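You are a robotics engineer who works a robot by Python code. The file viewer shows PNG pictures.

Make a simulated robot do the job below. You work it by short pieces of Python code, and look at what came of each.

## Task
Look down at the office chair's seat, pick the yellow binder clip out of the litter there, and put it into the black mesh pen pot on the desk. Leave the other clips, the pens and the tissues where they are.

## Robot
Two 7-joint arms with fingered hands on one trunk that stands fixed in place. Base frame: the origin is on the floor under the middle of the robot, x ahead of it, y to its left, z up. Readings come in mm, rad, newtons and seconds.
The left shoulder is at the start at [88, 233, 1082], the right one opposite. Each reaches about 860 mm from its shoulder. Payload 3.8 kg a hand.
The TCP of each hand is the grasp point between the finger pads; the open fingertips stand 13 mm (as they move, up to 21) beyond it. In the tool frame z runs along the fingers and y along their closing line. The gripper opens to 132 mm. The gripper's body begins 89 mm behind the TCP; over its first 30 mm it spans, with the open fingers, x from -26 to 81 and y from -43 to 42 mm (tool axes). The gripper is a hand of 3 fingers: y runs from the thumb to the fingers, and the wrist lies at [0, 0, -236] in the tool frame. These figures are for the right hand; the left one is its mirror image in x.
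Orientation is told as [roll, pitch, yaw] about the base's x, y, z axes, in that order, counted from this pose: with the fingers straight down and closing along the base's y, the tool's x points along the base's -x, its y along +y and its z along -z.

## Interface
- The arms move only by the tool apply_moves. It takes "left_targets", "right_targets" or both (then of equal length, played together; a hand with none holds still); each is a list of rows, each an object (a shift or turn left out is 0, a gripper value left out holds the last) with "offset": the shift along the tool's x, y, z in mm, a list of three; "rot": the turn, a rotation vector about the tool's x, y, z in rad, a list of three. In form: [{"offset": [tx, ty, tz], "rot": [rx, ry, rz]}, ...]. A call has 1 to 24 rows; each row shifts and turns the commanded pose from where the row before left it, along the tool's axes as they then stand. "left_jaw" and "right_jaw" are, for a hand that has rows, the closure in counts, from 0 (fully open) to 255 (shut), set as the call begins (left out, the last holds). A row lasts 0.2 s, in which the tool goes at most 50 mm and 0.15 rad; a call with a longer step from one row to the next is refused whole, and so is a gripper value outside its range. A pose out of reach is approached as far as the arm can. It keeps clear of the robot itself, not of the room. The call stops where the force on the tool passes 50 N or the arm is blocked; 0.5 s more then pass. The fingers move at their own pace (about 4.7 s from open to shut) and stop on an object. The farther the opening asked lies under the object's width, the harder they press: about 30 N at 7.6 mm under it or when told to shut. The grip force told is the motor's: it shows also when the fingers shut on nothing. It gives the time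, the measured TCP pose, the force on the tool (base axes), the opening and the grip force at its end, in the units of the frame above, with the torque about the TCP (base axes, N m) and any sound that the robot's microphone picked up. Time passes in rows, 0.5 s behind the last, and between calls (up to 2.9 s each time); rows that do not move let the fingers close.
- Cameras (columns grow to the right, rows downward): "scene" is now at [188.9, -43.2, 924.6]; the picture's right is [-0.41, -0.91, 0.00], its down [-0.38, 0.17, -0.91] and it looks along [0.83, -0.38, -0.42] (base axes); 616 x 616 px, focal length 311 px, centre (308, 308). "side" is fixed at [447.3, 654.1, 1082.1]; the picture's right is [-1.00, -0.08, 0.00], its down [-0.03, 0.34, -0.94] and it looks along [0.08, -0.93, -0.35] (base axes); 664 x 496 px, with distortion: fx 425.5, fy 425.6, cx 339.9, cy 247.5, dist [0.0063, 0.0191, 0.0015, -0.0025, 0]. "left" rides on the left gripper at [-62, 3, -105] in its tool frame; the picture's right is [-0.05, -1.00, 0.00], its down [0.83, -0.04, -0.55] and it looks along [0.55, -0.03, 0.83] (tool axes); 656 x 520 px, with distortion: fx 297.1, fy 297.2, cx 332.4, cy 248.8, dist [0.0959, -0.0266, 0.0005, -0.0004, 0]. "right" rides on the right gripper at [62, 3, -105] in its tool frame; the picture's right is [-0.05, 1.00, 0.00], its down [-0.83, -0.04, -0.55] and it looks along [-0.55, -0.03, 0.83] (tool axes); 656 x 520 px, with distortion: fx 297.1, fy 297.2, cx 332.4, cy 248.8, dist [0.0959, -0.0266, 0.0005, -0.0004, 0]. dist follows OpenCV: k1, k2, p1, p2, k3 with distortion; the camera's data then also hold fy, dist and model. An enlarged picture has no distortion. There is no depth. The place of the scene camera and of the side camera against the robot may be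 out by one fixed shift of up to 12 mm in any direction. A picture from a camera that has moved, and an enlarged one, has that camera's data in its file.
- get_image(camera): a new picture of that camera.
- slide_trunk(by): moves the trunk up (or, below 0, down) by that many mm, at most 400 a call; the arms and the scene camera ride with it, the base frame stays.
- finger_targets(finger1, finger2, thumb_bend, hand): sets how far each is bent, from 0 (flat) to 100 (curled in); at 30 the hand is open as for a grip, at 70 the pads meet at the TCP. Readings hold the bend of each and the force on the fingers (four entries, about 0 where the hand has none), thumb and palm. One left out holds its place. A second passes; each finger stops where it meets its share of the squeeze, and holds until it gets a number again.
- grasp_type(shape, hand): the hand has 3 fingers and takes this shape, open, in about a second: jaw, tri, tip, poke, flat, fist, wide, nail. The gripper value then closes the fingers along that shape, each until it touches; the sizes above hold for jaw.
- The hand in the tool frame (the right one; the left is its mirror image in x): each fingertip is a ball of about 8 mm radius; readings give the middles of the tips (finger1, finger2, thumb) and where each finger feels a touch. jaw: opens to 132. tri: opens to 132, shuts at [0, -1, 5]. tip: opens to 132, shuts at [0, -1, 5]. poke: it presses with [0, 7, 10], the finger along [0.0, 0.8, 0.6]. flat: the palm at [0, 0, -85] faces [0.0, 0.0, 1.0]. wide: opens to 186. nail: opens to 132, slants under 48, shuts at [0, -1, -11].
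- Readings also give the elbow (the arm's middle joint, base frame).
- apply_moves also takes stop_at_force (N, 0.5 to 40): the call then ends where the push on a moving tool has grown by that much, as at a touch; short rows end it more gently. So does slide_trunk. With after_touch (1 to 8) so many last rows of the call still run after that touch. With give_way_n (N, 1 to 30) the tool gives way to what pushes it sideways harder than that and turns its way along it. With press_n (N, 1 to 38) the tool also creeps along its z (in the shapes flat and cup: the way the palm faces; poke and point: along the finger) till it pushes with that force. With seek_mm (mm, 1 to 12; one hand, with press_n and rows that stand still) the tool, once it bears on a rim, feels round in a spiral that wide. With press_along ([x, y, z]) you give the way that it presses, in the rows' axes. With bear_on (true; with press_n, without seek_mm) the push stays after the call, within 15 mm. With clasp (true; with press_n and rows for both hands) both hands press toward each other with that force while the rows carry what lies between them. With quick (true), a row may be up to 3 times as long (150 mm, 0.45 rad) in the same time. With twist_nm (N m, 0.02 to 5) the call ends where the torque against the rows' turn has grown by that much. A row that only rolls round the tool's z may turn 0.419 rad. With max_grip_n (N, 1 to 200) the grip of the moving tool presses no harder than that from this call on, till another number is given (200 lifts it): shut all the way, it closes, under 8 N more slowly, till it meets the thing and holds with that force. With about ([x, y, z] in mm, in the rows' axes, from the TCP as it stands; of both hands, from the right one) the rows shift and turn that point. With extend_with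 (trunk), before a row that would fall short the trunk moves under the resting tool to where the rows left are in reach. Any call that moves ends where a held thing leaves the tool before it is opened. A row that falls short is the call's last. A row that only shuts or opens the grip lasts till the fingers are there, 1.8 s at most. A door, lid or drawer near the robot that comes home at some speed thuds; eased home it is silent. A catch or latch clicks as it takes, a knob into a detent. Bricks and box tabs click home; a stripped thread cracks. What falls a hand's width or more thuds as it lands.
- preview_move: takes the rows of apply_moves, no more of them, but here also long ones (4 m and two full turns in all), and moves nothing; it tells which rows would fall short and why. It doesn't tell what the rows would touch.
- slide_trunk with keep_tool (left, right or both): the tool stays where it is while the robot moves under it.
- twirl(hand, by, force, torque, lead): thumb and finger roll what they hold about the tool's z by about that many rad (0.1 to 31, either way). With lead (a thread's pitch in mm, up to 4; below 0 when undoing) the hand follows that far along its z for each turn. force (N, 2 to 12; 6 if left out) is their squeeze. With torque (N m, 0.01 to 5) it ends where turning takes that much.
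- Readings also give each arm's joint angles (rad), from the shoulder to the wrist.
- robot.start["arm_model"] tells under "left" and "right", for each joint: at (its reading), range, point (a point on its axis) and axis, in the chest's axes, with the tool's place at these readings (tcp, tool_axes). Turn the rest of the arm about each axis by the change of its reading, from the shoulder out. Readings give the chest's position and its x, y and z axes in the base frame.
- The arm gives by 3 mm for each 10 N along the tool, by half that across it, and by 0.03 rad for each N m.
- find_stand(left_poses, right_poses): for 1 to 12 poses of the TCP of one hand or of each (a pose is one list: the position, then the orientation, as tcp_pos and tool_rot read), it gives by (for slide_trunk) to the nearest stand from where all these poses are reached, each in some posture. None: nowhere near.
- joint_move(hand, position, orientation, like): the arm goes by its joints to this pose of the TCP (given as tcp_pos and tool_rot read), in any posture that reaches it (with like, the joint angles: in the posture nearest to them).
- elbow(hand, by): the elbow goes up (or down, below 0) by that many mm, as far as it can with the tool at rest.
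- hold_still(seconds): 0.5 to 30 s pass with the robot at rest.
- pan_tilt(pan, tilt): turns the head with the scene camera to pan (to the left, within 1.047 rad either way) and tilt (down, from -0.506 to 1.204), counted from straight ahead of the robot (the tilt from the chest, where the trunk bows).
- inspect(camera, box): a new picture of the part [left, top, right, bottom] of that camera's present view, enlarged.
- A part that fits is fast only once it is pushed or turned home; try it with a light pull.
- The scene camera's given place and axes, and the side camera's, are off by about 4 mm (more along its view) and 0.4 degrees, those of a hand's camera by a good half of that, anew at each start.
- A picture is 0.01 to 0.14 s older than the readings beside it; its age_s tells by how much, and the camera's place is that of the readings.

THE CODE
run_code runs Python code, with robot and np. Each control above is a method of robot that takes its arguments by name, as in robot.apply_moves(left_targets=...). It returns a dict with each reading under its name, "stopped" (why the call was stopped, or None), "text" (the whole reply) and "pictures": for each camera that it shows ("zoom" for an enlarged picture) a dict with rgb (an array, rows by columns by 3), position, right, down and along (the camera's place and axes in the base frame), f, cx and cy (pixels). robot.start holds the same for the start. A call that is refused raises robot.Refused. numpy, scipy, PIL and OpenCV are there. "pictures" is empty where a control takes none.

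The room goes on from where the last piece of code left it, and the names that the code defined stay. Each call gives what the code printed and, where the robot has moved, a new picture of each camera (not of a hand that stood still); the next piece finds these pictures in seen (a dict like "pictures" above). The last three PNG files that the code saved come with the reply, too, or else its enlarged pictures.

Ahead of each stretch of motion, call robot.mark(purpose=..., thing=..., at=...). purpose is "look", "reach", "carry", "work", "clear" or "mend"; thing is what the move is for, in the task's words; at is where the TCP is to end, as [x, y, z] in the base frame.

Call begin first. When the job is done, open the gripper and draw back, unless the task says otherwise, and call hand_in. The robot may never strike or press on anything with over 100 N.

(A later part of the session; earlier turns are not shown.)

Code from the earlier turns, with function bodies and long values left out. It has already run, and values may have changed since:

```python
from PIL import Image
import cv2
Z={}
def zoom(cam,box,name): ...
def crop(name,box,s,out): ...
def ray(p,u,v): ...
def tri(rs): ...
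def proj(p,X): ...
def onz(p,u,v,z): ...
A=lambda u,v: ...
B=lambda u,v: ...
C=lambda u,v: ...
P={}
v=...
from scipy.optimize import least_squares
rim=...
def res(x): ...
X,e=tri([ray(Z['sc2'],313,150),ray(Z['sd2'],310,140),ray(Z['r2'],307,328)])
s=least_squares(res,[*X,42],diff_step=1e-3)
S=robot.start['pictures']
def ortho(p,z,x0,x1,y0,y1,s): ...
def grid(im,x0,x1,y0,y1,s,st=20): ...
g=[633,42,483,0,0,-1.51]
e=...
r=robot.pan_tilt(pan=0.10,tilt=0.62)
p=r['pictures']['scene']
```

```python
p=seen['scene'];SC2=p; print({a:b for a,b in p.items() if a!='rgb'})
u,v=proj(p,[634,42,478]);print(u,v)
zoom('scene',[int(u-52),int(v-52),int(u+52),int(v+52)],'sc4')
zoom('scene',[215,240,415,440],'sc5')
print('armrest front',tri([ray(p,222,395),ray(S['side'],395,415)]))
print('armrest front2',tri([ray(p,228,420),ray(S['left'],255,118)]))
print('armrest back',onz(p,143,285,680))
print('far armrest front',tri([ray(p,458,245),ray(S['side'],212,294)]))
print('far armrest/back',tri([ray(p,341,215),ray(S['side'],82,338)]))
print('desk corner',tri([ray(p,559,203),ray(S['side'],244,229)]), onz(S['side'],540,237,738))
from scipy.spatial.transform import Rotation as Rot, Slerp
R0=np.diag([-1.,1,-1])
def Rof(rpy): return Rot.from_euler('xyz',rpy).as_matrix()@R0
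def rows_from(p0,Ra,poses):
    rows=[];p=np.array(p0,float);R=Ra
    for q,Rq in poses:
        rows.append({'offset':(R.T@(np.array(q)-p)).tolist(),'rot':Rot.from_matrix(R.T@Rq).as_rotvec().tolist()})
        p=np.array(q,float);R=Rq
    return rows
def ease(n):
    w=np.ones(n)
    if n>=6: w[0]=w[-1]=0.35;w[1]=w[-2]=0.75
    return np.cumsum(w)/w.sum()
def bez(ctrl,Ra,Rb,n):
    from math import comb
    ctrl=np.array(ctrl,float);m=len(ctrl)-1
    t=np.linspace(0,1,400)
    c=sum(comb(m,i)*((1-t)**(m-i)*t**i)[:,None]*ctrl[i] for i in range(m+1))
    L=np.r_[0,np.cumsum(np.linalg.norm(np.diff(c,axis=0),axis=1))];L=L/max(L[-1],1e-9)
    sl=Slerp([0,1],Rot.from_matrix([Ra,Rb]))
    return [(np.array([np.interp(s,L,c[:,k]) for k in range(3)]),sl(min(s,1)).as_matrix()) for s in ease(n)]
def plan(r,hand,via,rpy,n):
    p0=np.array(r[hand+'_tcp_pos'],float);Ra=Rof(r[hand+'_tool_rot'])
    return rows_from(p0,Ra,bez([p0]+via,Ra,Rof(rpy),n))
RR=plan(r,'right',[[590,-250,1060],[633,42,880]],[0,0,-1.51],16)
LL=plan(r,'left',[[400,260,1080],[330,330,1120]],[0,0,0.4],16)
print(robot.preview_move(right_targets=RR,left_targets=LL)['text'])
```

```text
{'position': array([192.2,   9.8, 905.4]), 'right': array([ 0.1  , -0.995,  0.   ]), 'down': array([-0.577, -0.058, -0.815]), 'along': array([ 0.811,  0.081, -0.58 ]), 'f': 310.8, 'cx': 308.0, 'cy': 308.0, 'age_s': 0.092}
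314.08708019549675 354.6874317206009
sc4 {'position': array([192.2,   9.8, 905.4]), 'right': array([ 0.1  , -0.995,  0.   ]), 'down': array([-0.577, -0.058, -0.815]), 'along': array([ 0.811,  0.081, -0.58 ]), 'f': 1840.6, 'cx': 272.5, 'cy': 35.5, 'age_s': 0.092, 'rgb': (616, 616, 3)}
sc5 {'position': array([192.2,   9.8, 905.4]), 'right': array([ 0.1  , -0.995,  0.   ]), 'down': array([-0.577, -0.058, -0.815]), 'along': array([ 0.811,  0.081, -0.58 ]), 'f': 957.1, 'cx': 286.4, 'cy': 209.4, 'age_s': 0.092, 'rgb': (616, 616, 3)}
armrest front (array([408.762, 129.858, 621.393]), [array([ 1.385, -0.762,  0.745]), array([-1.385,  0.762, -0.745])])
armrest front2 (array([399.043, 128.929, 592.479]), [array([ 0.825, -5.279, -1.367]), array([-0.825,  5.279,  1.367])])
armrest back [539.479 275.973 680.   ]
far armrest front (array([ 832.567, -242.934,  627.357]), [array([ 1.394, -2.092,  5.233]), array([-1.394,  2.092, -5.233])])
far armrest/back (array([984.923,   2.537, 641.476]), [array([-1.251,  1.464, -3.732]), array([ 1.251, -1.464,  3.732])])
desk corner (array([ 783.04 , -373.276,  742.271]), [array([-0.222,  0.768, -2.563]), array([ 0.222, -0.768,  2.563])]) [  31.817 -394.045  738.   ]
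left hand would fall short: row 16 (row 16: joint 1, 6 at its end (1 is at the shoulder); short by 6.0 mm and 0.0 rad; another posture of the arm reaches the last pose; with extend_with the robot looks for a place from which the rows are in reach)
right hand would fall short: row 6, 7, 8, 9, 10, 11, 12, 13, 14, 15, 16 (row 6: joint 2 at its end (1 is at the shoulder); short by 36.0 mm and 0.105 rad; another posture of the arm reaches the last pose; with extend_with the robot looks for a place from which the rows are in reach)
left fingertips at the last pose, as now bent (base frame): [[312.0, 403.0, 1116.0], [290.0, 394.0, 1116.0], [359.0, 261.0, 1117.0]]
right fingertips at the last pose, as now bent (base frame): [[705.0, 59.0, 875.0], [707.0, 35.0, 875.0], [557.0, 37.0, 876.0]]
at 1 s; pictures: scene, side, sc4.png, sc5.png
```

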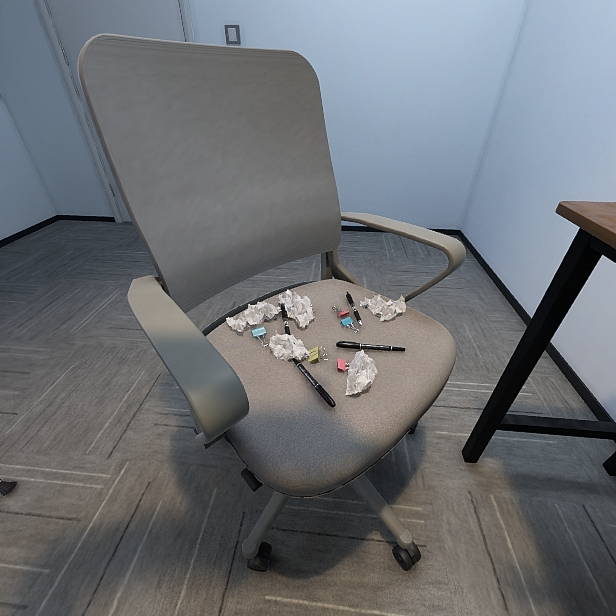

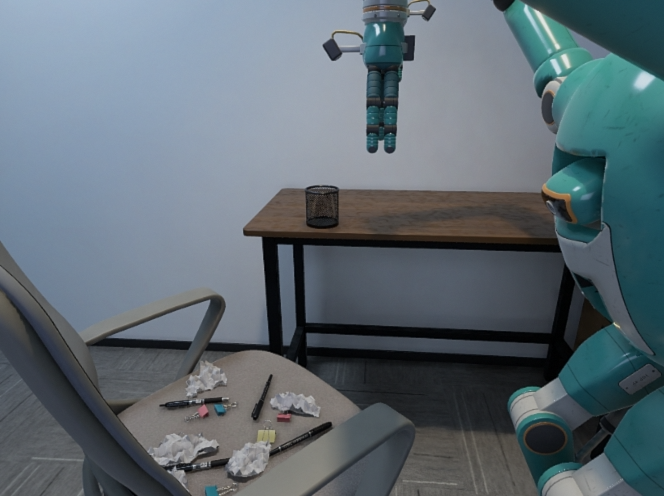

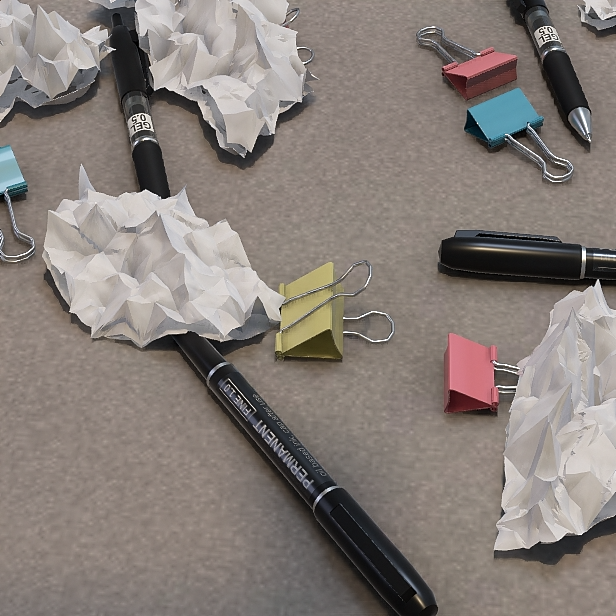

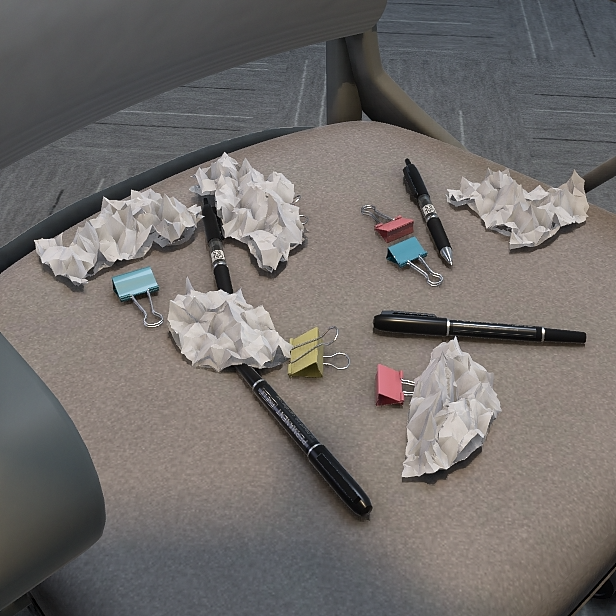

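```python
AM=robot.start['arm_model']
def fk(hand,q,r):
    m=AM[hand];R=np.eye(3);t=np.zeros(3);pts=[]
    for i in range(7):
        a=np.array(m['axis'][i]);a=a/np.linalg.norm(a);pt=np.array(m['point'][i])
        pts.append(R@pt+t)
        Ri=Rot.from_rotvec(a*(q[i]-m['at'][i])).as_matrix()
        t=R@(pt-Ri@pt)+t;R=R@Ri
    Cx=np.array(r['chest axes']).T;c=np.array(r['chest position'])
    return Cx@(R@np.array(m['tcp'])+t)+c, Cx@R@np.array(m['tool_axes']).T, [Cx@x+c for x in pts]
print(fk('right',r['right_joint angles'],r))
def ik(hand,pos,R,q0,r,w=0.5):
    lo,hi=np.array(AM[hand]['range']).T
    def f(q):
        p,Rq,_=fk(hand,q,r)
        return np.r_[p-pos,300*Rot.from_matrix(R.T@Rq).as_rotvec(),w*(q-q0)]
    s=least_squares(f,np.clip(q0,lo+.02,hi-.02),bounds=(lo+.01,hi-.01))
    return s.x,np.linalg.norm(s.fun[:6])
q0=np.array(r['right_joint angles']);q0[6]=-2.3
for pos in [[633,42,880],[633,42,800],[600,0,880],[585,-436,870]]:
    q,e=ik('right',np.array(pos),Rof([0,0,-1.51]),q0,r);print(pos,q,e,fk('right',q,r)[2][3])
for x in [600,633,645,660,680,720]:
    print(x,[robot.find_stand(right_poses=[[x,42,z,0,0,-1.51]])['text'] for z in (483,560,700,900)])
zoom('right',[470,190,520,240],'r4')
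```

```text
(array([ 419.774, -322.818, 1107.753]), array([[-1.   ,  0.002,  0.001],
       [ 0.002,  1.   ,  0.001],
       [-0.001,  0.001, -1.   ]]), [array([  60.368, -174.1  , 1059.318]), array([  66.275, -242.801, 1057.274]), array([  84.836, -309.028, 1125.333]), array([ 154.46 , -450.6  , 1289.439]), array([ 244.814, -422.666, 1321.307]), array([ 419.524, -323.174, 1344.043]), array([ 419.597, -323.114, 1289.074])])
[633, 42, 880] [-0.976  2.556  1.571  1.801 -1.375  1.014 -2.135] 218.83462727515442 [ 303.28  -423.582 1157.127]
[633, 42, 800] [-1.121  2.556  1.571  1.832 -1.5    0.921 -2.114] 230.64655934967615 [ 305.191 -431.252 1128.228]
[600, 0, 880] [-0.972  2.556  1.571  1.806 -1.364  1.087 -2.135] 175.30668358933175 [ 303.168 -423.383 1157.91 ]
[585, -436, 870] [-1.142  2.446  1.542  1.076 -1.31   1.453 -2.992] 8.644344909980635 [ 281.801 -458.381 1131.104]
600 ['by: -200.0', 'by: -200.0', 'by: -200.0', 'by: None']
633 ['by: -300.0', 'by: None', 'by: None', 'by: None']
645 ['by: -300.0', 'by: None', 'by: None', 'by: None']
660 ['by: None', 'by: None', 'by: None', 'by: None']
680 ['by: None', 'by: None', 'by: None', 'by: None']
720 ['by: None', 'by: None', 'by: None', 'by: None']
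r4 {'position': array([ 357.5, -320.1, 1211.2]), 'right': array([0.055, 0.999, 0.001]), 'down': array([ 0.831, -0.046,  0.555]), 'along': array([ 0.554, -0.03 , -0.832]), 'f': 3156.9, 'cx': -1354.4, 'cy': 612.3, 'age_s': 0.082, 'rgb': (521, 656, 3)}
at 1 s; pictures: scene, side, r4.png
```

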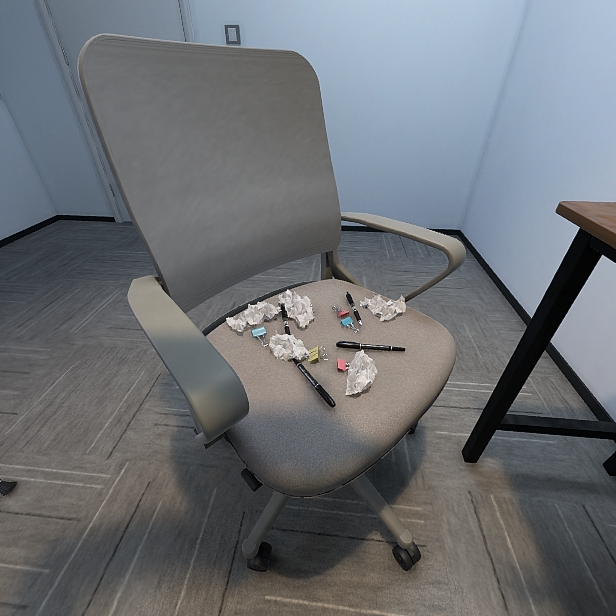

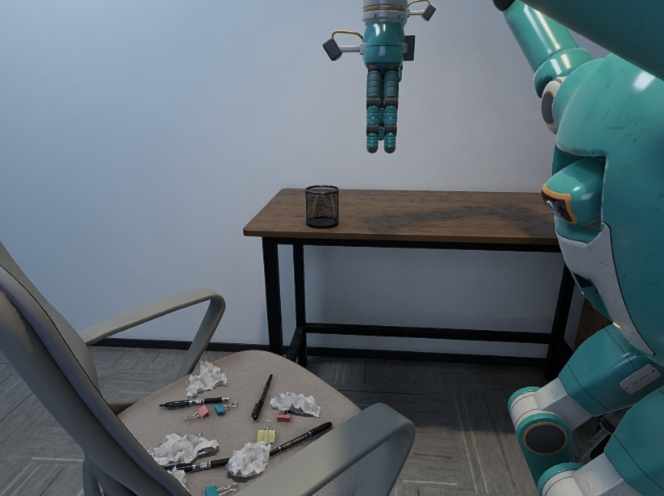

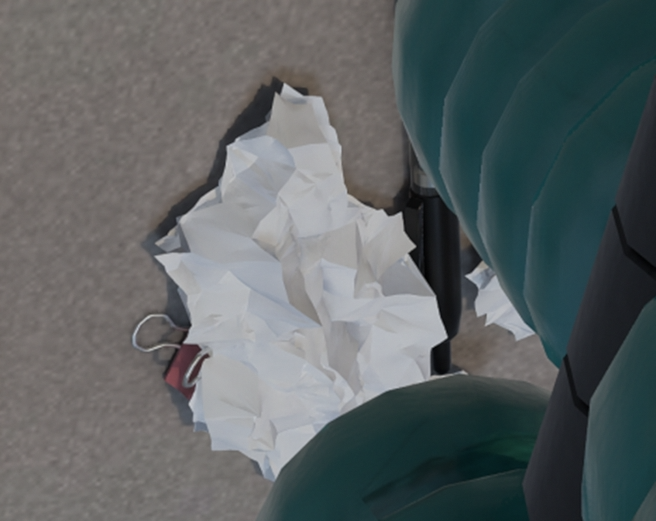

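```python
import time
rng=np.random.default_rng(0)
def iks(hand,pos,R,r,n=30):
    lo,hi=np.array(AM[hand]['range']).T;out=[]
    for i in range(n):
        q,e=ik(hand,np.array(pos,float),R,rng.uniform(lo,hi),r,w=0.01)
        out.append((e,q))
    out.sort(key=lambda a:a[0]);return out
for pos in [[633,42,880],[585,-436,870]]:
    print(pos)
    for e,q in iks('right',pos,Rof([0,0,-1.51]),r)[:12]: print(round(e,1),q,fk('right',q,r)[2][3].round())
t=time.time()
for yaw in (-1.51,1.63):
  for x in [600,620,633,645,655]:
    print(yaw,x,[robot.find_stand(right_poses=[[x,42,z,0,0,yaw]])['by'] for z in (400,440,483,520,560,640,720,800)])
print(time.time()-t)
```

```text
[633, 42, 880]
0.0 [ 2.36   0.242 -2.107  0.585  2.419 -1.396  0.606] [ 388. -126. 1146.]
0.0 [ 2.028 -0.214  0.838  0.582  2.492  1.882 -2.913] [ 360.  -58. 1048.]
0.0 [ 2.076  0.244 -1.048  0.586 -1.79   1.707 -2.435] [ 400. -143. 1082.]
0.0 [ 1.937  0.    -0.037  0.575  0.269 -1.929  0.489] [ 383. -102. 1039.]
0.0 [ 2.138  0.272 -1.289  0.588 -1.548  1.629 -2.426] [ 400. -145. 1098.]
0.0 [ 2.45  -0.163  2.556  0.579 -2.161 -1.454  0.156] [ 348.  -46. 1135.]
0.0 [ 1.982  0.149 -0.583  0.579  0.868 -1.838  0.639] [ 395. -129. 1056.]
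0.0 [ 2.292 -0.272  1.842  0.587 -1.532 -1.644  0.102] [ 345.  -35. 1096.]
0.0 [ 2.225  0.284 -1.6    0.589 -1.239  1.531 -2.444] [ 398. -142. 1119.]
0.0 [ 2.013  0.19  -0.76   0.581  1.056 -1.792  0.672] [ 398. -135. 1065.]
0.0 [ 2.228  0.284 -1.612  0.588  1.914 -1.527  0.696] [ 397. -142. 1119.]
0.0 [ 1.994  0.167 -0.656  0.58   0.946 -1.82   0.654] [ 396. -132. 1060.]
[585, -436, 870]
0.0 [ 1.499  1.309 -0.738  1.249  1.45  -1.756  0.208] [ 295. -486. 1055.]
0.0 [ 2.317  1.377 -2.128  1.256  2.07  -1.273  0.116] [ 296. -461. 1180.]
0.0 [2.009 0.22  1.617 1.262 1.711 1.751 2.043] [ 411. -198. 1057.]
0.0 [ 1.335  1.103 -0.261  1.239  1.095 -1.997  0.13 ] [ 308. -463.  995.]
0.0 [ 1.974  0.22   1.561  1.262 -1.38  -1.79  -1.093] [ 410. -201. 1047.]
0.0 [1.866 0.231 1.39  1.261 1.924 1.909 2.084] [ 407. -212. 1017.]
0.0 [ 1.684  1.39  -1.087  1.257  1.626 -1.616  0.213] [ 291. -488. 1091.]
0.0 [ 2.089  1.423 -1.746  1.262 -1.247  1.396 -2.97 ] [ 292. -477. 1149.]
0.0 [ 1.335  1.103 -0.261  1.239  1.095 -1.997  0.13 ] [ 308. -463.  995.]
0.0 [ 1.946  1.427 -1.517  1.262  1.803 -1.469  0.193] [ 290. -483. 1130.]
0.0 [ 1.569  1.348 -0.878  1.253 -1.615  1.697 -2.928] [ 293. -488. 1070.]
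0.0 [ 2.199  1.408 -1.925  1.26  -1.169  1.339 -2.992] [ 293. -470. 1163.]
-1.51 600 [-300.0, None, -200.0, -200.0, -200.0, None, -100.0, None]
-1.51 620 [-300.0, None, None, None, None, -300.0, None, None]
-1.51 633 [-300.0, None, -300.0, -300.0, None, -300.0, None, None]
-1.51 645 [None, None, -300.0, -300.0, None, None, None, None]
-1.51 655 [None, None, None, None, None, None, None, None]
1.63 600 [-300.0, None, -200.0, -200.0, -200.0, None, -100.0, None]
1.63 620 [-300.0, None, None, None, None, -300.0, None, None]
1.63 633 [-300.0, None, -300.0, -300.0, None, -300.0, None, None]
1.63 645 [None, None, -300.0, -300.0, None, None, None, None]
1.63 655 [None, None, None, None, None, None, None, None]
3.3870186805725098
at 1 s; pictures: scene, side
```

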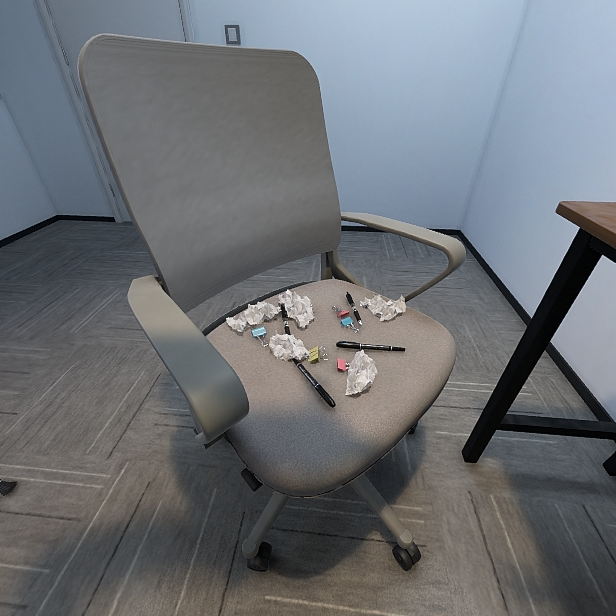

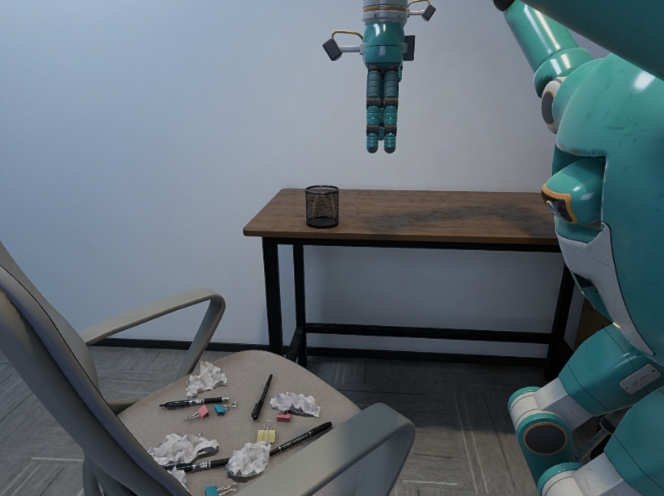

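```python
qa=np.array(r['right_joint angles'])
for pos in ([620,20,940],[633,42,900]):
  qb,e=ik('right',np.array(pos),Rof([0,0,-1.51]),np.array([2.2,0.28,-1.55,0.59,-1.28,1.54,-2.44]),r);print(qb,e)
  a=np.array(r['right_tcp_pos']);d=np.array(pos)-a;d/=np.linalg.norm(d)
  for s in np.linspace(0,1,11):
    p,R,pts=fk('right',qa+(qb-qa)*s,r)
    print(round(s,1),p.round(),R[:,2].round(2),'elbow',pts[3].round(),'dev',np.linalg.norm(np.cross(p-a,d)).round())
for tgt,yaw in [([420,280,1060],0),([400,300,1080],0.3),([380,320,1050],0.4),([420,250,1050],0.3)]:
    LL=plan(r,'left',[tgt],[0,0,yaw],10)
    print(tgt,robot.preview_move(left_targets=LL)['text'])
# backrest left edge: guess from side+scene
print(tri([ray(SC2,157,277),ray(S['side'],170,520)]))
for d in (500,600,700,800):
    o,dd=ray(SC2,80,70);X=o+dd*d;print(X,proj(S['side'],X),proj(S['right'],X))
```

```text
[ 2.292  0.43  -1.528  0.782 -1.255  1.611 -2.367] 0.0009769485411667733
0.0 [ 420. -323. 1108.] [ 0.  0. -1.] elbow [ 154. -451. 1289.] dev 1.0
0.1 [ 434. -389. 1107.] [ 0.1   0.18 -0.98] elbow [ 134. -498. 1246.] dev 51.0
0.2 [ 452. -434. 1078.] [ 0.16  0.34 -0.93] elbow [ 135. -531. 1190.] dev 103.0
0.3 [ 480. -446. 1030.] [ 0.17  0.48 -0.86] elbow [ 158. -546. 1133.] dev 153.0
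0.4 [ 516. -420.  978.] [ 0.12  0.59 -0.79] elbow [ 200. -540. 1084.] dev 189.0
0.5 [ 555. -362.  934.] [ 0.03  0.66 -0.75] elbow [ 254. -514. 1051.] dev 200.0
0.6 [ 587. -280.  906.] [-0.08  0.65 -0.75] elbow [ 312. -469. 1038.] dev 186.0
0.7 [ 606. -190.  893.] [-0.18  0.58 -0.8 ] elbow [ 362. -408. 1047.] dev 150.0
0.8 [ 614. -106.  895.] [-0.22  0.43 -0.88] elbow [ 397. -336. 1073.] dev 103.0
0.9 [617. -35. 909.] [-0.16  0.23 -0.96] elbow [ 410. -259. 1112.] dev 54.0
1.0 [620.  20. 940.] [ 0. -0. -1.] elbow [ 400. -181. 1155.] dev 0.0
[ 2.241  0.282 -1.545  0.564 -1.276  1.579 -2.453] 0.0002331614797624736
0.0 [ 420. -323. 1108.] [ 0.  0. -1.] elbow [ 154. -451. 1289.] dev 1.0
0.1 [ 438. -395. 1106.] [ 0.11  0.2  -0.97] elbow [ 135. -500. 1241.] dev 59.0
0.2 [ 459. -445. 1071.] [ 0.18  0.37 -0.91] elbow [ 137. -534. 1181.] dev 120.0
0.3 [ 490. -459. 1015.] [ 0.19  0.52 -0.83] elbow [ 163. -547. 1120.] dev 177.0
0.4 [ 529. -431.  952.] [ 0.14  0.63 -0.76] elbow [ 208. -538. 1066.] dev 217.0
0.5 [ 570. -365.  899.] [ 0.04  0.69 -0.72] elbow [ 265. -505. 1030.] dev 228.0
0.6 [ 601. -275.  863.] [-0.09  0.69 -0.72] elbow [ 323. -453. 1015.] dev 209.0
0.7 [ 619. -179.  846.] [-0.2   0.6  -0.77] elbow [ 373. -384. 1023.] dev 168.0
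0.8 [626. -90. 846.] [-0.24  0.45 -0.86] elbow [ 405. -304. 1049.] dev 117.0
0.9 [629. -17. 863.] [-0.18  0.23 -0.96] elbow [ 413. -221. 1086.] dev 63.0
1.0 [633.  42. 900.] [ 0.  0. -1.] elbow [ 396. -140. 1125.] dev 0.0
[420, 280, 1060] every row is in reach
left fingertips at the last pose, as now bent (base frame): [[433.0, 354.0, 1056.0], [409.0, 355.0, 1056.0], [420.0, 206.0, 1057.0]]
[400, 300, 1080] every row is in reach
left fingertips at the last pose, as now bent (base frame): [[390.0, 375.0, 1076.0], [367.0, 368.0, 1076.0], [423.0, 229.0, 1077.0]]
[380, 320, 1050] every row is in reach
left fingertips at the last pose, as now bent (base frame): [[363.0, 393.0, 1046.0], [341.0, 384.0, 1046.0], [410.0, 251.0, 1047.0]]
[420, 250, 1050] every row is in reach
left fingertips at the last pose, as now bent (base frame): [[410.0, 325.0, 1046.0], [387.0, 318.0, 1046.0], [442.0, 179.0, 1047.0]]
(array([659.409, 328.882, 628.143]), [array([-4.462,  2.77 , -4.169]), array([ 4.462, -2.77 ,  4.169])])
[596.816 303.157 920.483] [211.007 275.843] [880.256 256.914]
[677.739 361.828 923.499] [ 85.479 298.89 ] [874.907 307.637]
[758.662 420.5   926.516] [-90.625 331.403] [868.987 348.932]
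[839.586 479.171 929.532] [-396.426  388.304] [863.05  382.962]
at 1 s; pictures: scene, side
```

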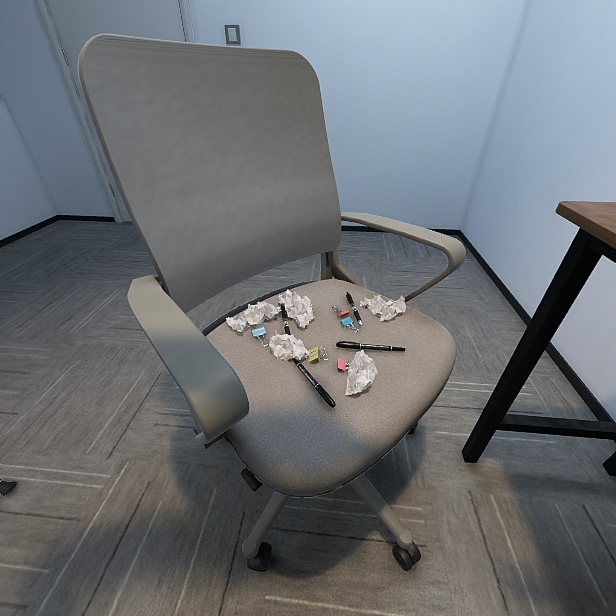

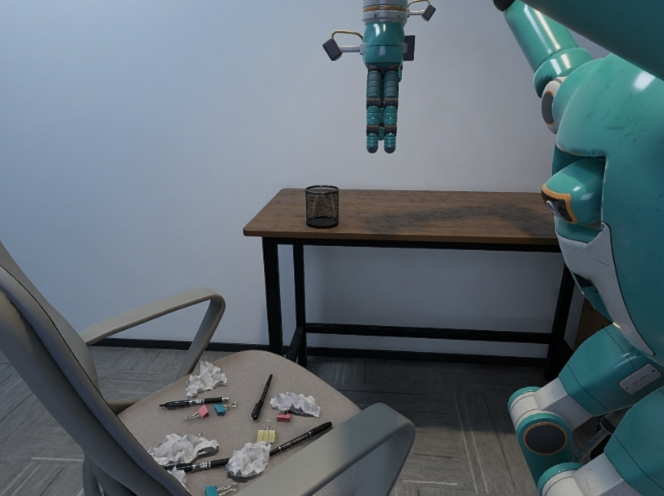

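```python
def plan_yaw(r,hand,via,yaw1,n):
    p0=np.array(r[hand+'_tcp_pos'],float);Ra=Rof(r[hand+'_tool_rot']);y0=r[hand+'_tool_rot'][2]
    ps=bez([p0]+via,Ra,Ra,n)
    return rows_from(p0,Ra,[(p,Rof([0,0,y0+(yaw1-y0)*s])) for (p,_),s in zip(ps,ease(n))])
for via in ([[600,-150,880]],[[400,-340,900],[600,-150,880]],[[350,-400,900],[450,-400,880],[600,-150,880]],[[420,-250,800],[600,-150,800]],[[300,-330,950],[400,-300,850],[600,-150,880]],[[430,-450,950],[600,-150,900]]):
    RR=plan_yaw(r,'right',via,3.2,24)
    print(via,robot.preview_move(right_targets=RR)['text'].split('\n')[0])
qb,e=ik('right',np.array([600,-150,940]),Rof([0,0,3.2]),np.array([2.2,0.7,-1.55,1.0,-1.28,1.54,-1]),r);print(qb,e)
poses=[fk('right',qa+(qb-qa)*s,r)[:2] for s in ease(24)]
RR=rows_from(r['right_tcp_pos'],Rof(r['right_tool_rot']),poses)
print(robot.preview_move(right_targets=RR)['text'])
```

```text
[[600, -150, 880]] right hand would fall short: row 15, 16, 17, 18, 19, 20, 21, 22, 23 (row 15: joint 2 at its end (1 is at the shoulder); short by 17.0 mm and 0.157 rad; another posture of the arm reaches the last pose; with extend_with the robot looks for a place from which the rows are in reach)
[[400, -340, 900], [600, -150, 880]] right hand would fall short: row 18, 19, 20, 21, 22, 23, 24 (row 18: joint 2 at its end (1 is at the shoulder); short by 16.0 mm and 0.122 rad; another posture of the arm reaches the last pose; with extend_with the robot looks for a place from which the rows are in reach)
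[[350, -400, 900], [450, -400, 880], [600, -150, 880]] right hand would fall short: row 19, 20, 21, 22, 23, 24 (row 19: joint 2 at its end (1 is at the shoulder); short by 20.0 mm and 0.122 rad; another posture of the arm reaches the last pose; with extend_with the robot looks for a place from which the rows are in reach)
[[420, -250, 800], [600, -150, 800]] right hand would fall short: row 18, 19, 20, 21, 22, 23 (row 18: joint 2 at its end (1 is at the shoulder); short by 21.0 mm and 0.14 rad; another posture of the arm reaches the last pose; with extend_with the robot looks for a place from which the rows are in reach)
[[300, -330, 950], [400, -300, 850], [600, -150, 880]] right hand would fall short: row 19, 20, 21, 22, 23, 24 (row 19: joint 2 at its end (1 is at the shoulder); short by 20.0 mm and 0.14 rad; another posture of the arm reaches the last pose; with extend_with the robot looks for a place from which the rows are in reach)
[[430, -450, 950], [600, -150, 900]] right hand would fall short: row 18, 19, 20, 21, 22, 23, 24 (row 18: joint 2 at its end (1 is at the shoulder); short by 19.0 mm and 0.14 rad; another posture of the arm reaches the last pose; with extend_with the robot looks for a place from which the rows are in reach)
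[ 2.239  0.959 -1.553  1.319 -1.261  1.557 -0.804] 0.0010294561357631117
right hand would fall short: row 19, 20, 21, 22, 23, 24 (row 19: joint 2 at its end (1 is at the shoulder); short by 21.0 mm and 0.14 rad; another posture of the arm reaches the last pose; with extend_with the robot looks for a place from which the rows are in reach)
right fingertips at the last pose, as now bent (base frame): [[616.0, -223.0, 935.0], [592.0, -225.0, 935.0], [595.0, -75.0, 936.0]]
at 1 s; pictures: scene, side
```

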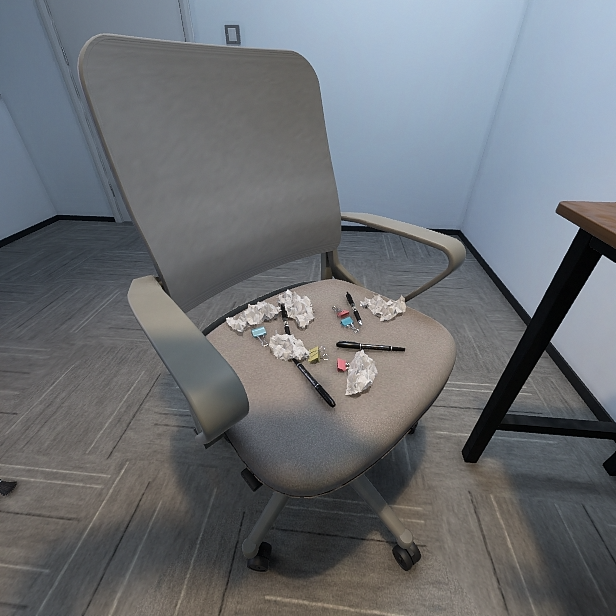

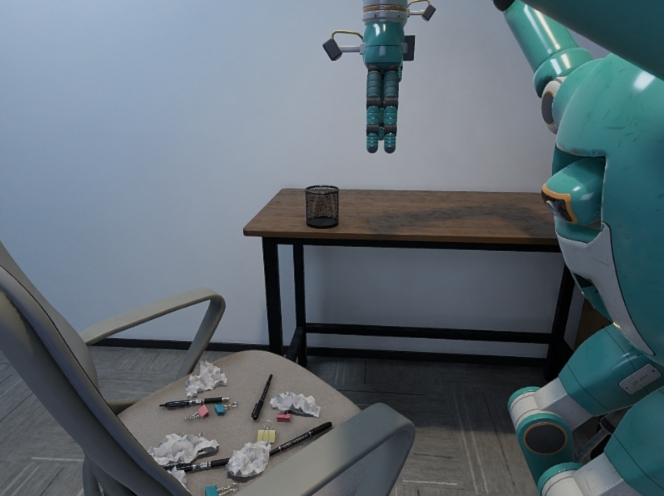

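```python
HP=np.array([[12,82,13],[-12,82,13],[0,-84,13],[0,0,13],[100,0,-105],[100,25,-105],[100,-25,-105]])
for pos in ([620,20,940],[615,25,970],[610,20,990],[600,0,980]):
 for q3 in (-1.55,-1.9):
  qb,e=ik('right',np.array(pos),Rof([0,0,-1.51]),np.array([2.3,0.4,q3,0.7,-1.28-(q3+1.55),1.54,-2.4]),r)
  a=np.array(r['right_tcp_pos']);d=np.array(pos)-a;d/=np.linalg.norm(d)
  dev=0;cl=1e9;zm=1e9
  for s in np.linspace(0,1,60):
    p,R,pts=fk('right',qa+(qb-qa)*s,r)
    dev=max(dev,np.linalg.norm(np.cross(p-a,d)));zm=min(zm,p[2])
    W=p+HP@R.T
    cl=min(cl,np.min(np.hypot(np.maximum(np.hypot(W[:,0]-585,W[:,1]+436)-46,0),W[:,2]-840)))
  print(pos,qb,round(e,1),'dev',round(dev),'zmin',round(zm),'pot clearance',round(cl))
```

```text
[620, 20, 940] [ 2.297  0.43  -1.543  0.782 -1.24   1.605 -2.369] 0.0 dev 200 zmin 892 pot clearance 70
[620, 20, 940] [ 2.41   0.414 -1.856  0.781 -0.947  1.49  -2.428] 0.0 dev 188 zmin 885 pot clearance 67
[615, 25, 970] [ 2.344  0.418 -1.529  0.745 -1.224  1.657 -2.375] 0.0 dev 197 zmin 912 pot clearance 76
[615, 25, 970] [ 2.452  0.404 -1.843  0.744 -0.929  1.547 -2.434] 0.0 dev 186 zmin 905 pot clearance 79
[610, 20, 990] [ 2.372  0.444 -1.521  0.769 -1.211  1.685 -2.366] 0.0 dev 190 zmin 928 pot clearance 82
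[610, 20, 990] [ 2.483  0.431 -1.836  0.768 -0.921  1.573 -2.428] 0.0 dev 180 zmin 922 pot clearance 93
[600, 0, 980] [ 2.354  0.554 -1.527  0.958 -1.208  1.643 -2.297] 0.0 dev 175 zmin 935 pot clearance 89
[600, 0, 980] [ 2.49   0.537 -1.841  0.957 -0.937  1.509 -2.37 ] 0.0 dev 163 zmin 931 pot clearance 111
at 1 s; pictures: none, as the robot has not moved
```

```python
def show(r,h='right'):
    print('stopped',r['stopped'],'t',r['time_s'])
    for k in ('tcp_pos','tool_rot','ft_force','gripper_width','grip_force','finger forces','fingertips','joint angles','elbow'): print(' ',h,k,r[h+'_'+k])
    print(' chest',r['chest position'],r['chest axes'][0],r['trunk travel left (down, up)'])
    known=set(robot.start.keys())
    for k in r:
        if k not in known: print(' ',k,r[k])
robot.mark(purpose='clear',thing='left hand, out of the way to the yellow binder clip',at=[420,240,1050])
LL=plan(r,'left',[[420,240,1050]],[0,0,0.25],8)
r=robot.apply_moves(left_targets=LL);show(r,'left')
robot.mark(purpose='reach',thing='yellow binder clip',at=[610,20,990])
try:
    r=robot.joint_move(hand='right',position=[610,20,990],orientation=[0,0,-1.51],like=[2.43,0.44,-1.68,0.77,-1.07,1.63,-2.4]);show(r)
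except robot.Refused as e: print('refused',e)
```

```text
stopped None t 3.3
  left tcp_pos [418.7, 239.8, 1051.4]
  left tool_rot [0.001, -0.003, 0.243]
  left ft_force [0.0, 0.1, -0.2]
  left gripper_width 132.1
  left grip_force 0.1
  left finger forces [0.0, 0.0, 0.1, 0.1, 0.0, 0.1]
  left fingertips [[-11.5, 74.2, 5.6], [11.8, 73.6, 4.9], [-0.2, -75.0, 3.9]]
  left joint angles [2.281, 1.492, -1.21, 1.983, -1.075, 1.833, -0.239]
  left elbow [263.1, 479.8, 1195.5]
 chest [42.5, -0.3, 1069.0] [0.8887, 0.0001, -0.4584] [-369.0, 112.0]
  left joints allow a turn about the tool's z of [2.793, -3.316]
stopped None t 9.6
  right tcp_pos [609.7, 20.1, 989.8]
  right tool_rot [-0.002, 0.0, -1.513]
  right ft_force [0.0, -0.5, -0.6]
  right gripper_width 132.1
  right grip_force 0.1
  right finger forces [0.1, 0.0, 0.1, 0.0, 0.0, 0.0]
  right fingertips [[12.1, 73.7, 5.3], [-11.5, 73.9, 4.7], [0.6, -75.0, 4.0]]
  right joint angles [2.41, 0.442, -1.63, 0.761, -1.11, 1.648, -2.388]
  right elbow [390.5, -177.8, 1191.2]
 chest [42.6, -0.2, 1068.2] [0.8881, 0.0, -0.4596] [-369.0, 112.0]
at 10 s; pictures: scene, right, left, side
```

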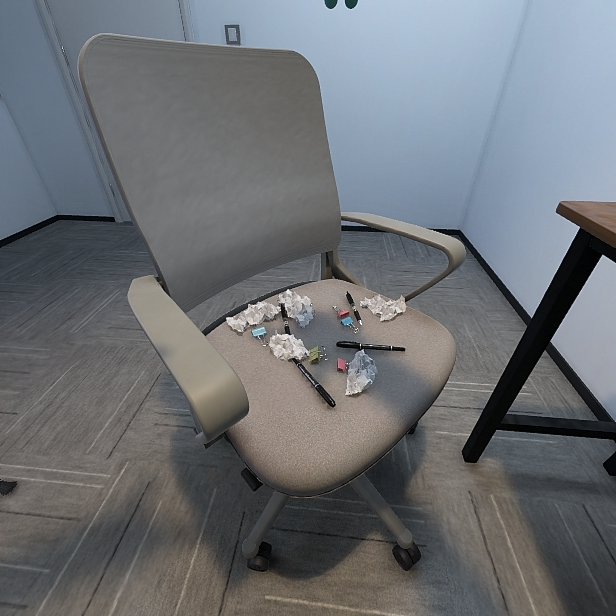

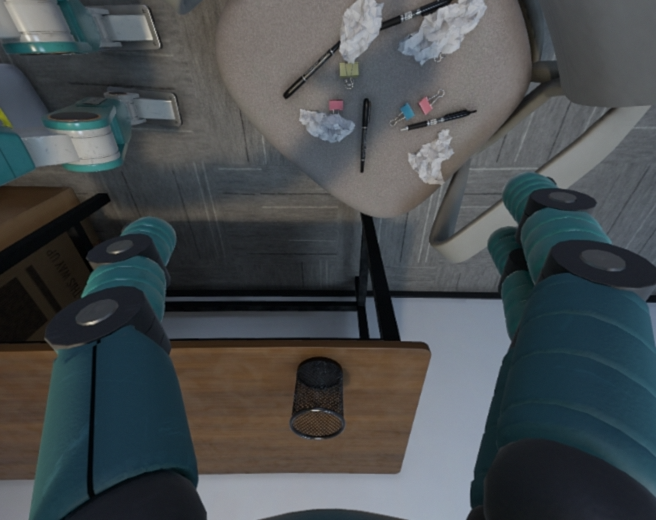

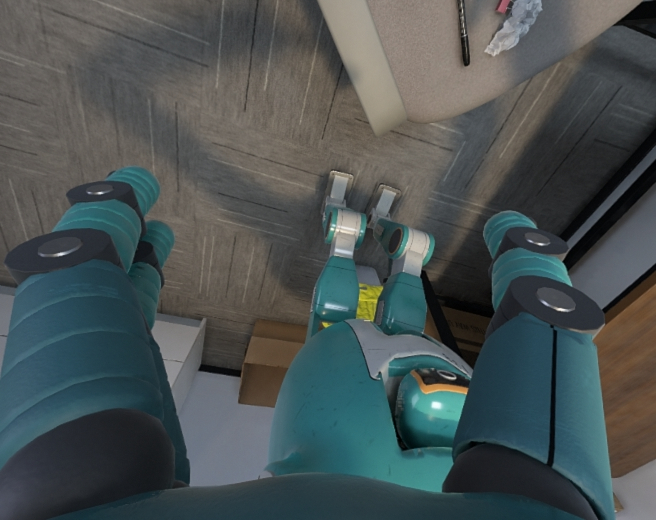

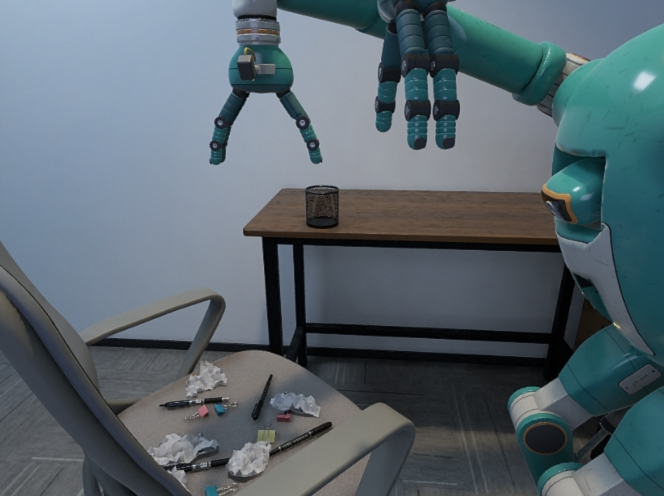

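```python
def zoom_at(cam,X,name,hw=55,pic=None):
    p=pic if pic is not None else robot.get_image(camera=cam)['pictures'][cam]
    u,v=proj(p,X);H,W=p['rgb'].shape[:2];hh=hw*H/W
    u=min(max(u,hw),W-hw);v=min(max(v,hh),H-hh)
    q=robot.inspect(camera=cam,box=[int(u-hw),int(v-hh),int(u+hw),int(v+hh)])['pictures']['zoom']
    Z[name]=q;Image.fromarray(q['rgb']).save(name+'.png');return q
zoom_at('right',[585,-436,800],'rp1')
zoom_at('right',[633,40,478],'r5')
robot.mark(purpose='reach',thing='yellow binder clip',at=[610,20,690])
r=robot.slide_trunk(by=-300);show(r);show(r,'left')
zoom_at('right',[633,40,478],'r6')
```

```text
stopped None t 13.9
  right tcp_pos [609.0, 19.4, 691.1]
  right tool_rot [0.0, 0.002, -1.514]
  right ft_force [-0.3, -0.5, 0.1]
  right gripper_width 132.1
  right grip_force 0.0
  right finger forces [0.0, 0.1, 0.0, 0.1, 0.0, 0.2]
  right fingertips [[12.1, 73.7, 5.3], [-11.5, 73.9, 4.7], [0.6, -75.0, 4.0]]
  right joint angles [2.564, 0.658, -1.222, 1.26, -1.415, 1.833, -2.002]
  right elbow [477.4, -236.6, 845.8]
 chest [116.3, 1.2, 764.9] [0.6922, 0.0, -0.7217] [-69.0, 412.0]
stopped None t 13.9
  left tcp_pos [419.7, 239.9, 751.2]
  left tool_rot [0.001, 0.001, 0.247]
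  left ft_force [0.3, -0.5, 0.0]
  left gripper_width 132.1
  left grip_force 0.1
  left finger forces [0.0, 0.0, 0.0, 0.0, 0.1, 0.0]
  left fingertips [[-11.5, 74.2, 5.6], [11.8, 73.6, 4.9], [-0.2, -75.0, 3.9]]
  left joint angles [2.388, 1.564, -0.766, 2.178, -0.941, 2.014, 0.035]
  left elbow [340.8, 488.2, 844.3]
 chest [116.3, 1.2, 764.9] [0.6922, 0.0, -0.7217] [-69.0, 412.0]
at 14 s; pictures: scene, right, left, side, rp1.png, r5.png, r6.png
```

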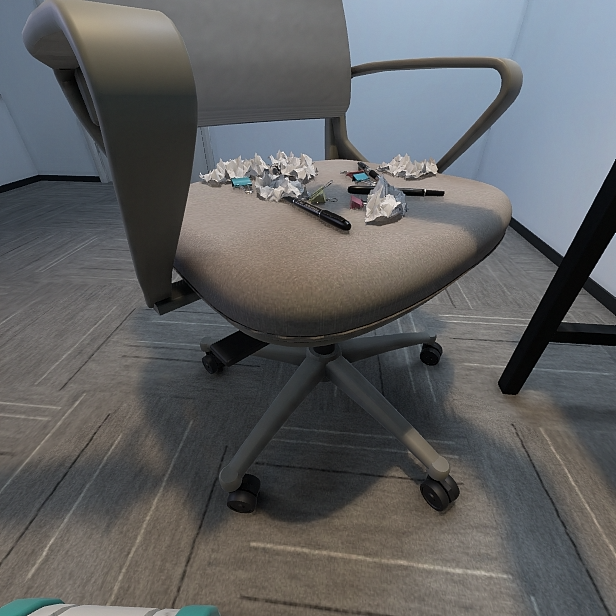

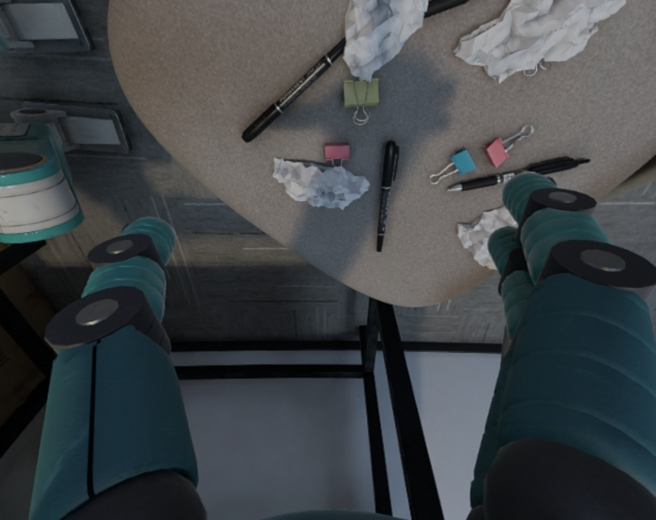

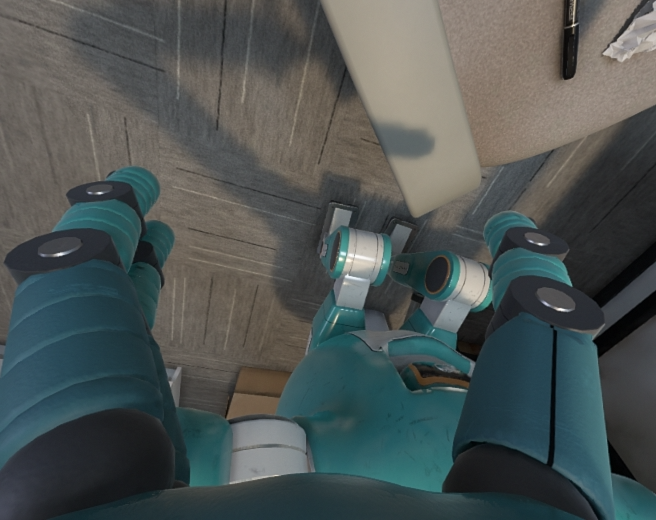

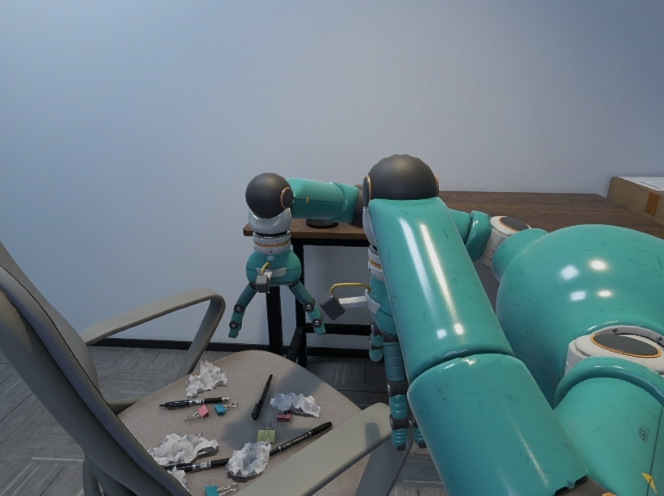

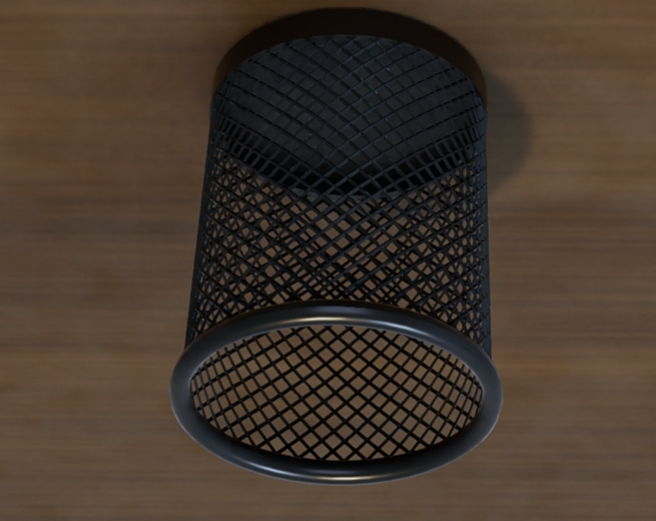

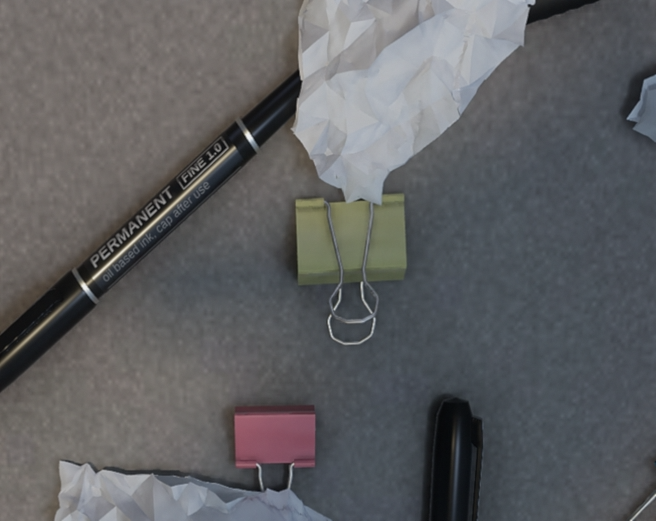

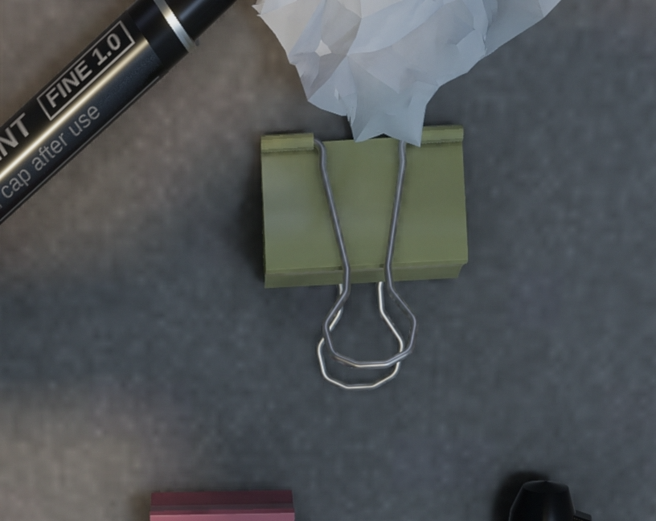

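```python
def overlay(name,pts,out=None,s=1):
    im=cv2.resize(Z[name]['rgb'],None,fx=s,fy=s,interpolation=cv2.INTER_CUBIC)
    for k,X in pts.items():
        u,v=proj(Z[name],X)*s;cv2.circle(im,(int(round(u)),int(round(v))),3,(255,0,0),1)
    Image.fromarray(im).save(out or name+'_o.png')
zoom_at('scene',[633,40,478],'sc6',hw=40,pic=seen['scene'])
overlay('sc6',P,s=1.5);overlay('r6',P,s=1.5)
for k,(u,v) in {'topnear':(265,272),'topfar':(467,262),'lipnear':(262,143),'lipfar':(464,133),'uptip':(369,365),'lowtip':(358,387),'botnear':(265,288)}.items():
    print(k,onz(Z['r6'],u,v,P[k][2]),P[k])
print(seen['scene']['position'])
```

```text
topnear [622.1    39.042 484.904] [618.599  35.424 484.904]
topfar [653.743  40.676 484.976] [650.254  37.371 484.976]
lipnear [621.535  55.991 474.02 ] [617.548  52.143 474.02 ]
lipfar [653.14   57.583 474.194] [649.314  53.956 474.194]
uptip [638.139  27.672 496.966] [634.588  23.834 496.966]
lowtip [638.938  19.416 471.142] [635.593  15.455 471.142]
botnear [622.664  34.889 472.378] [618.871  31.436 472.378]
[191.4   9.8 597.7]
at 14 s; pictures: sc6.png, sc6_o.png, r6_o.png
```

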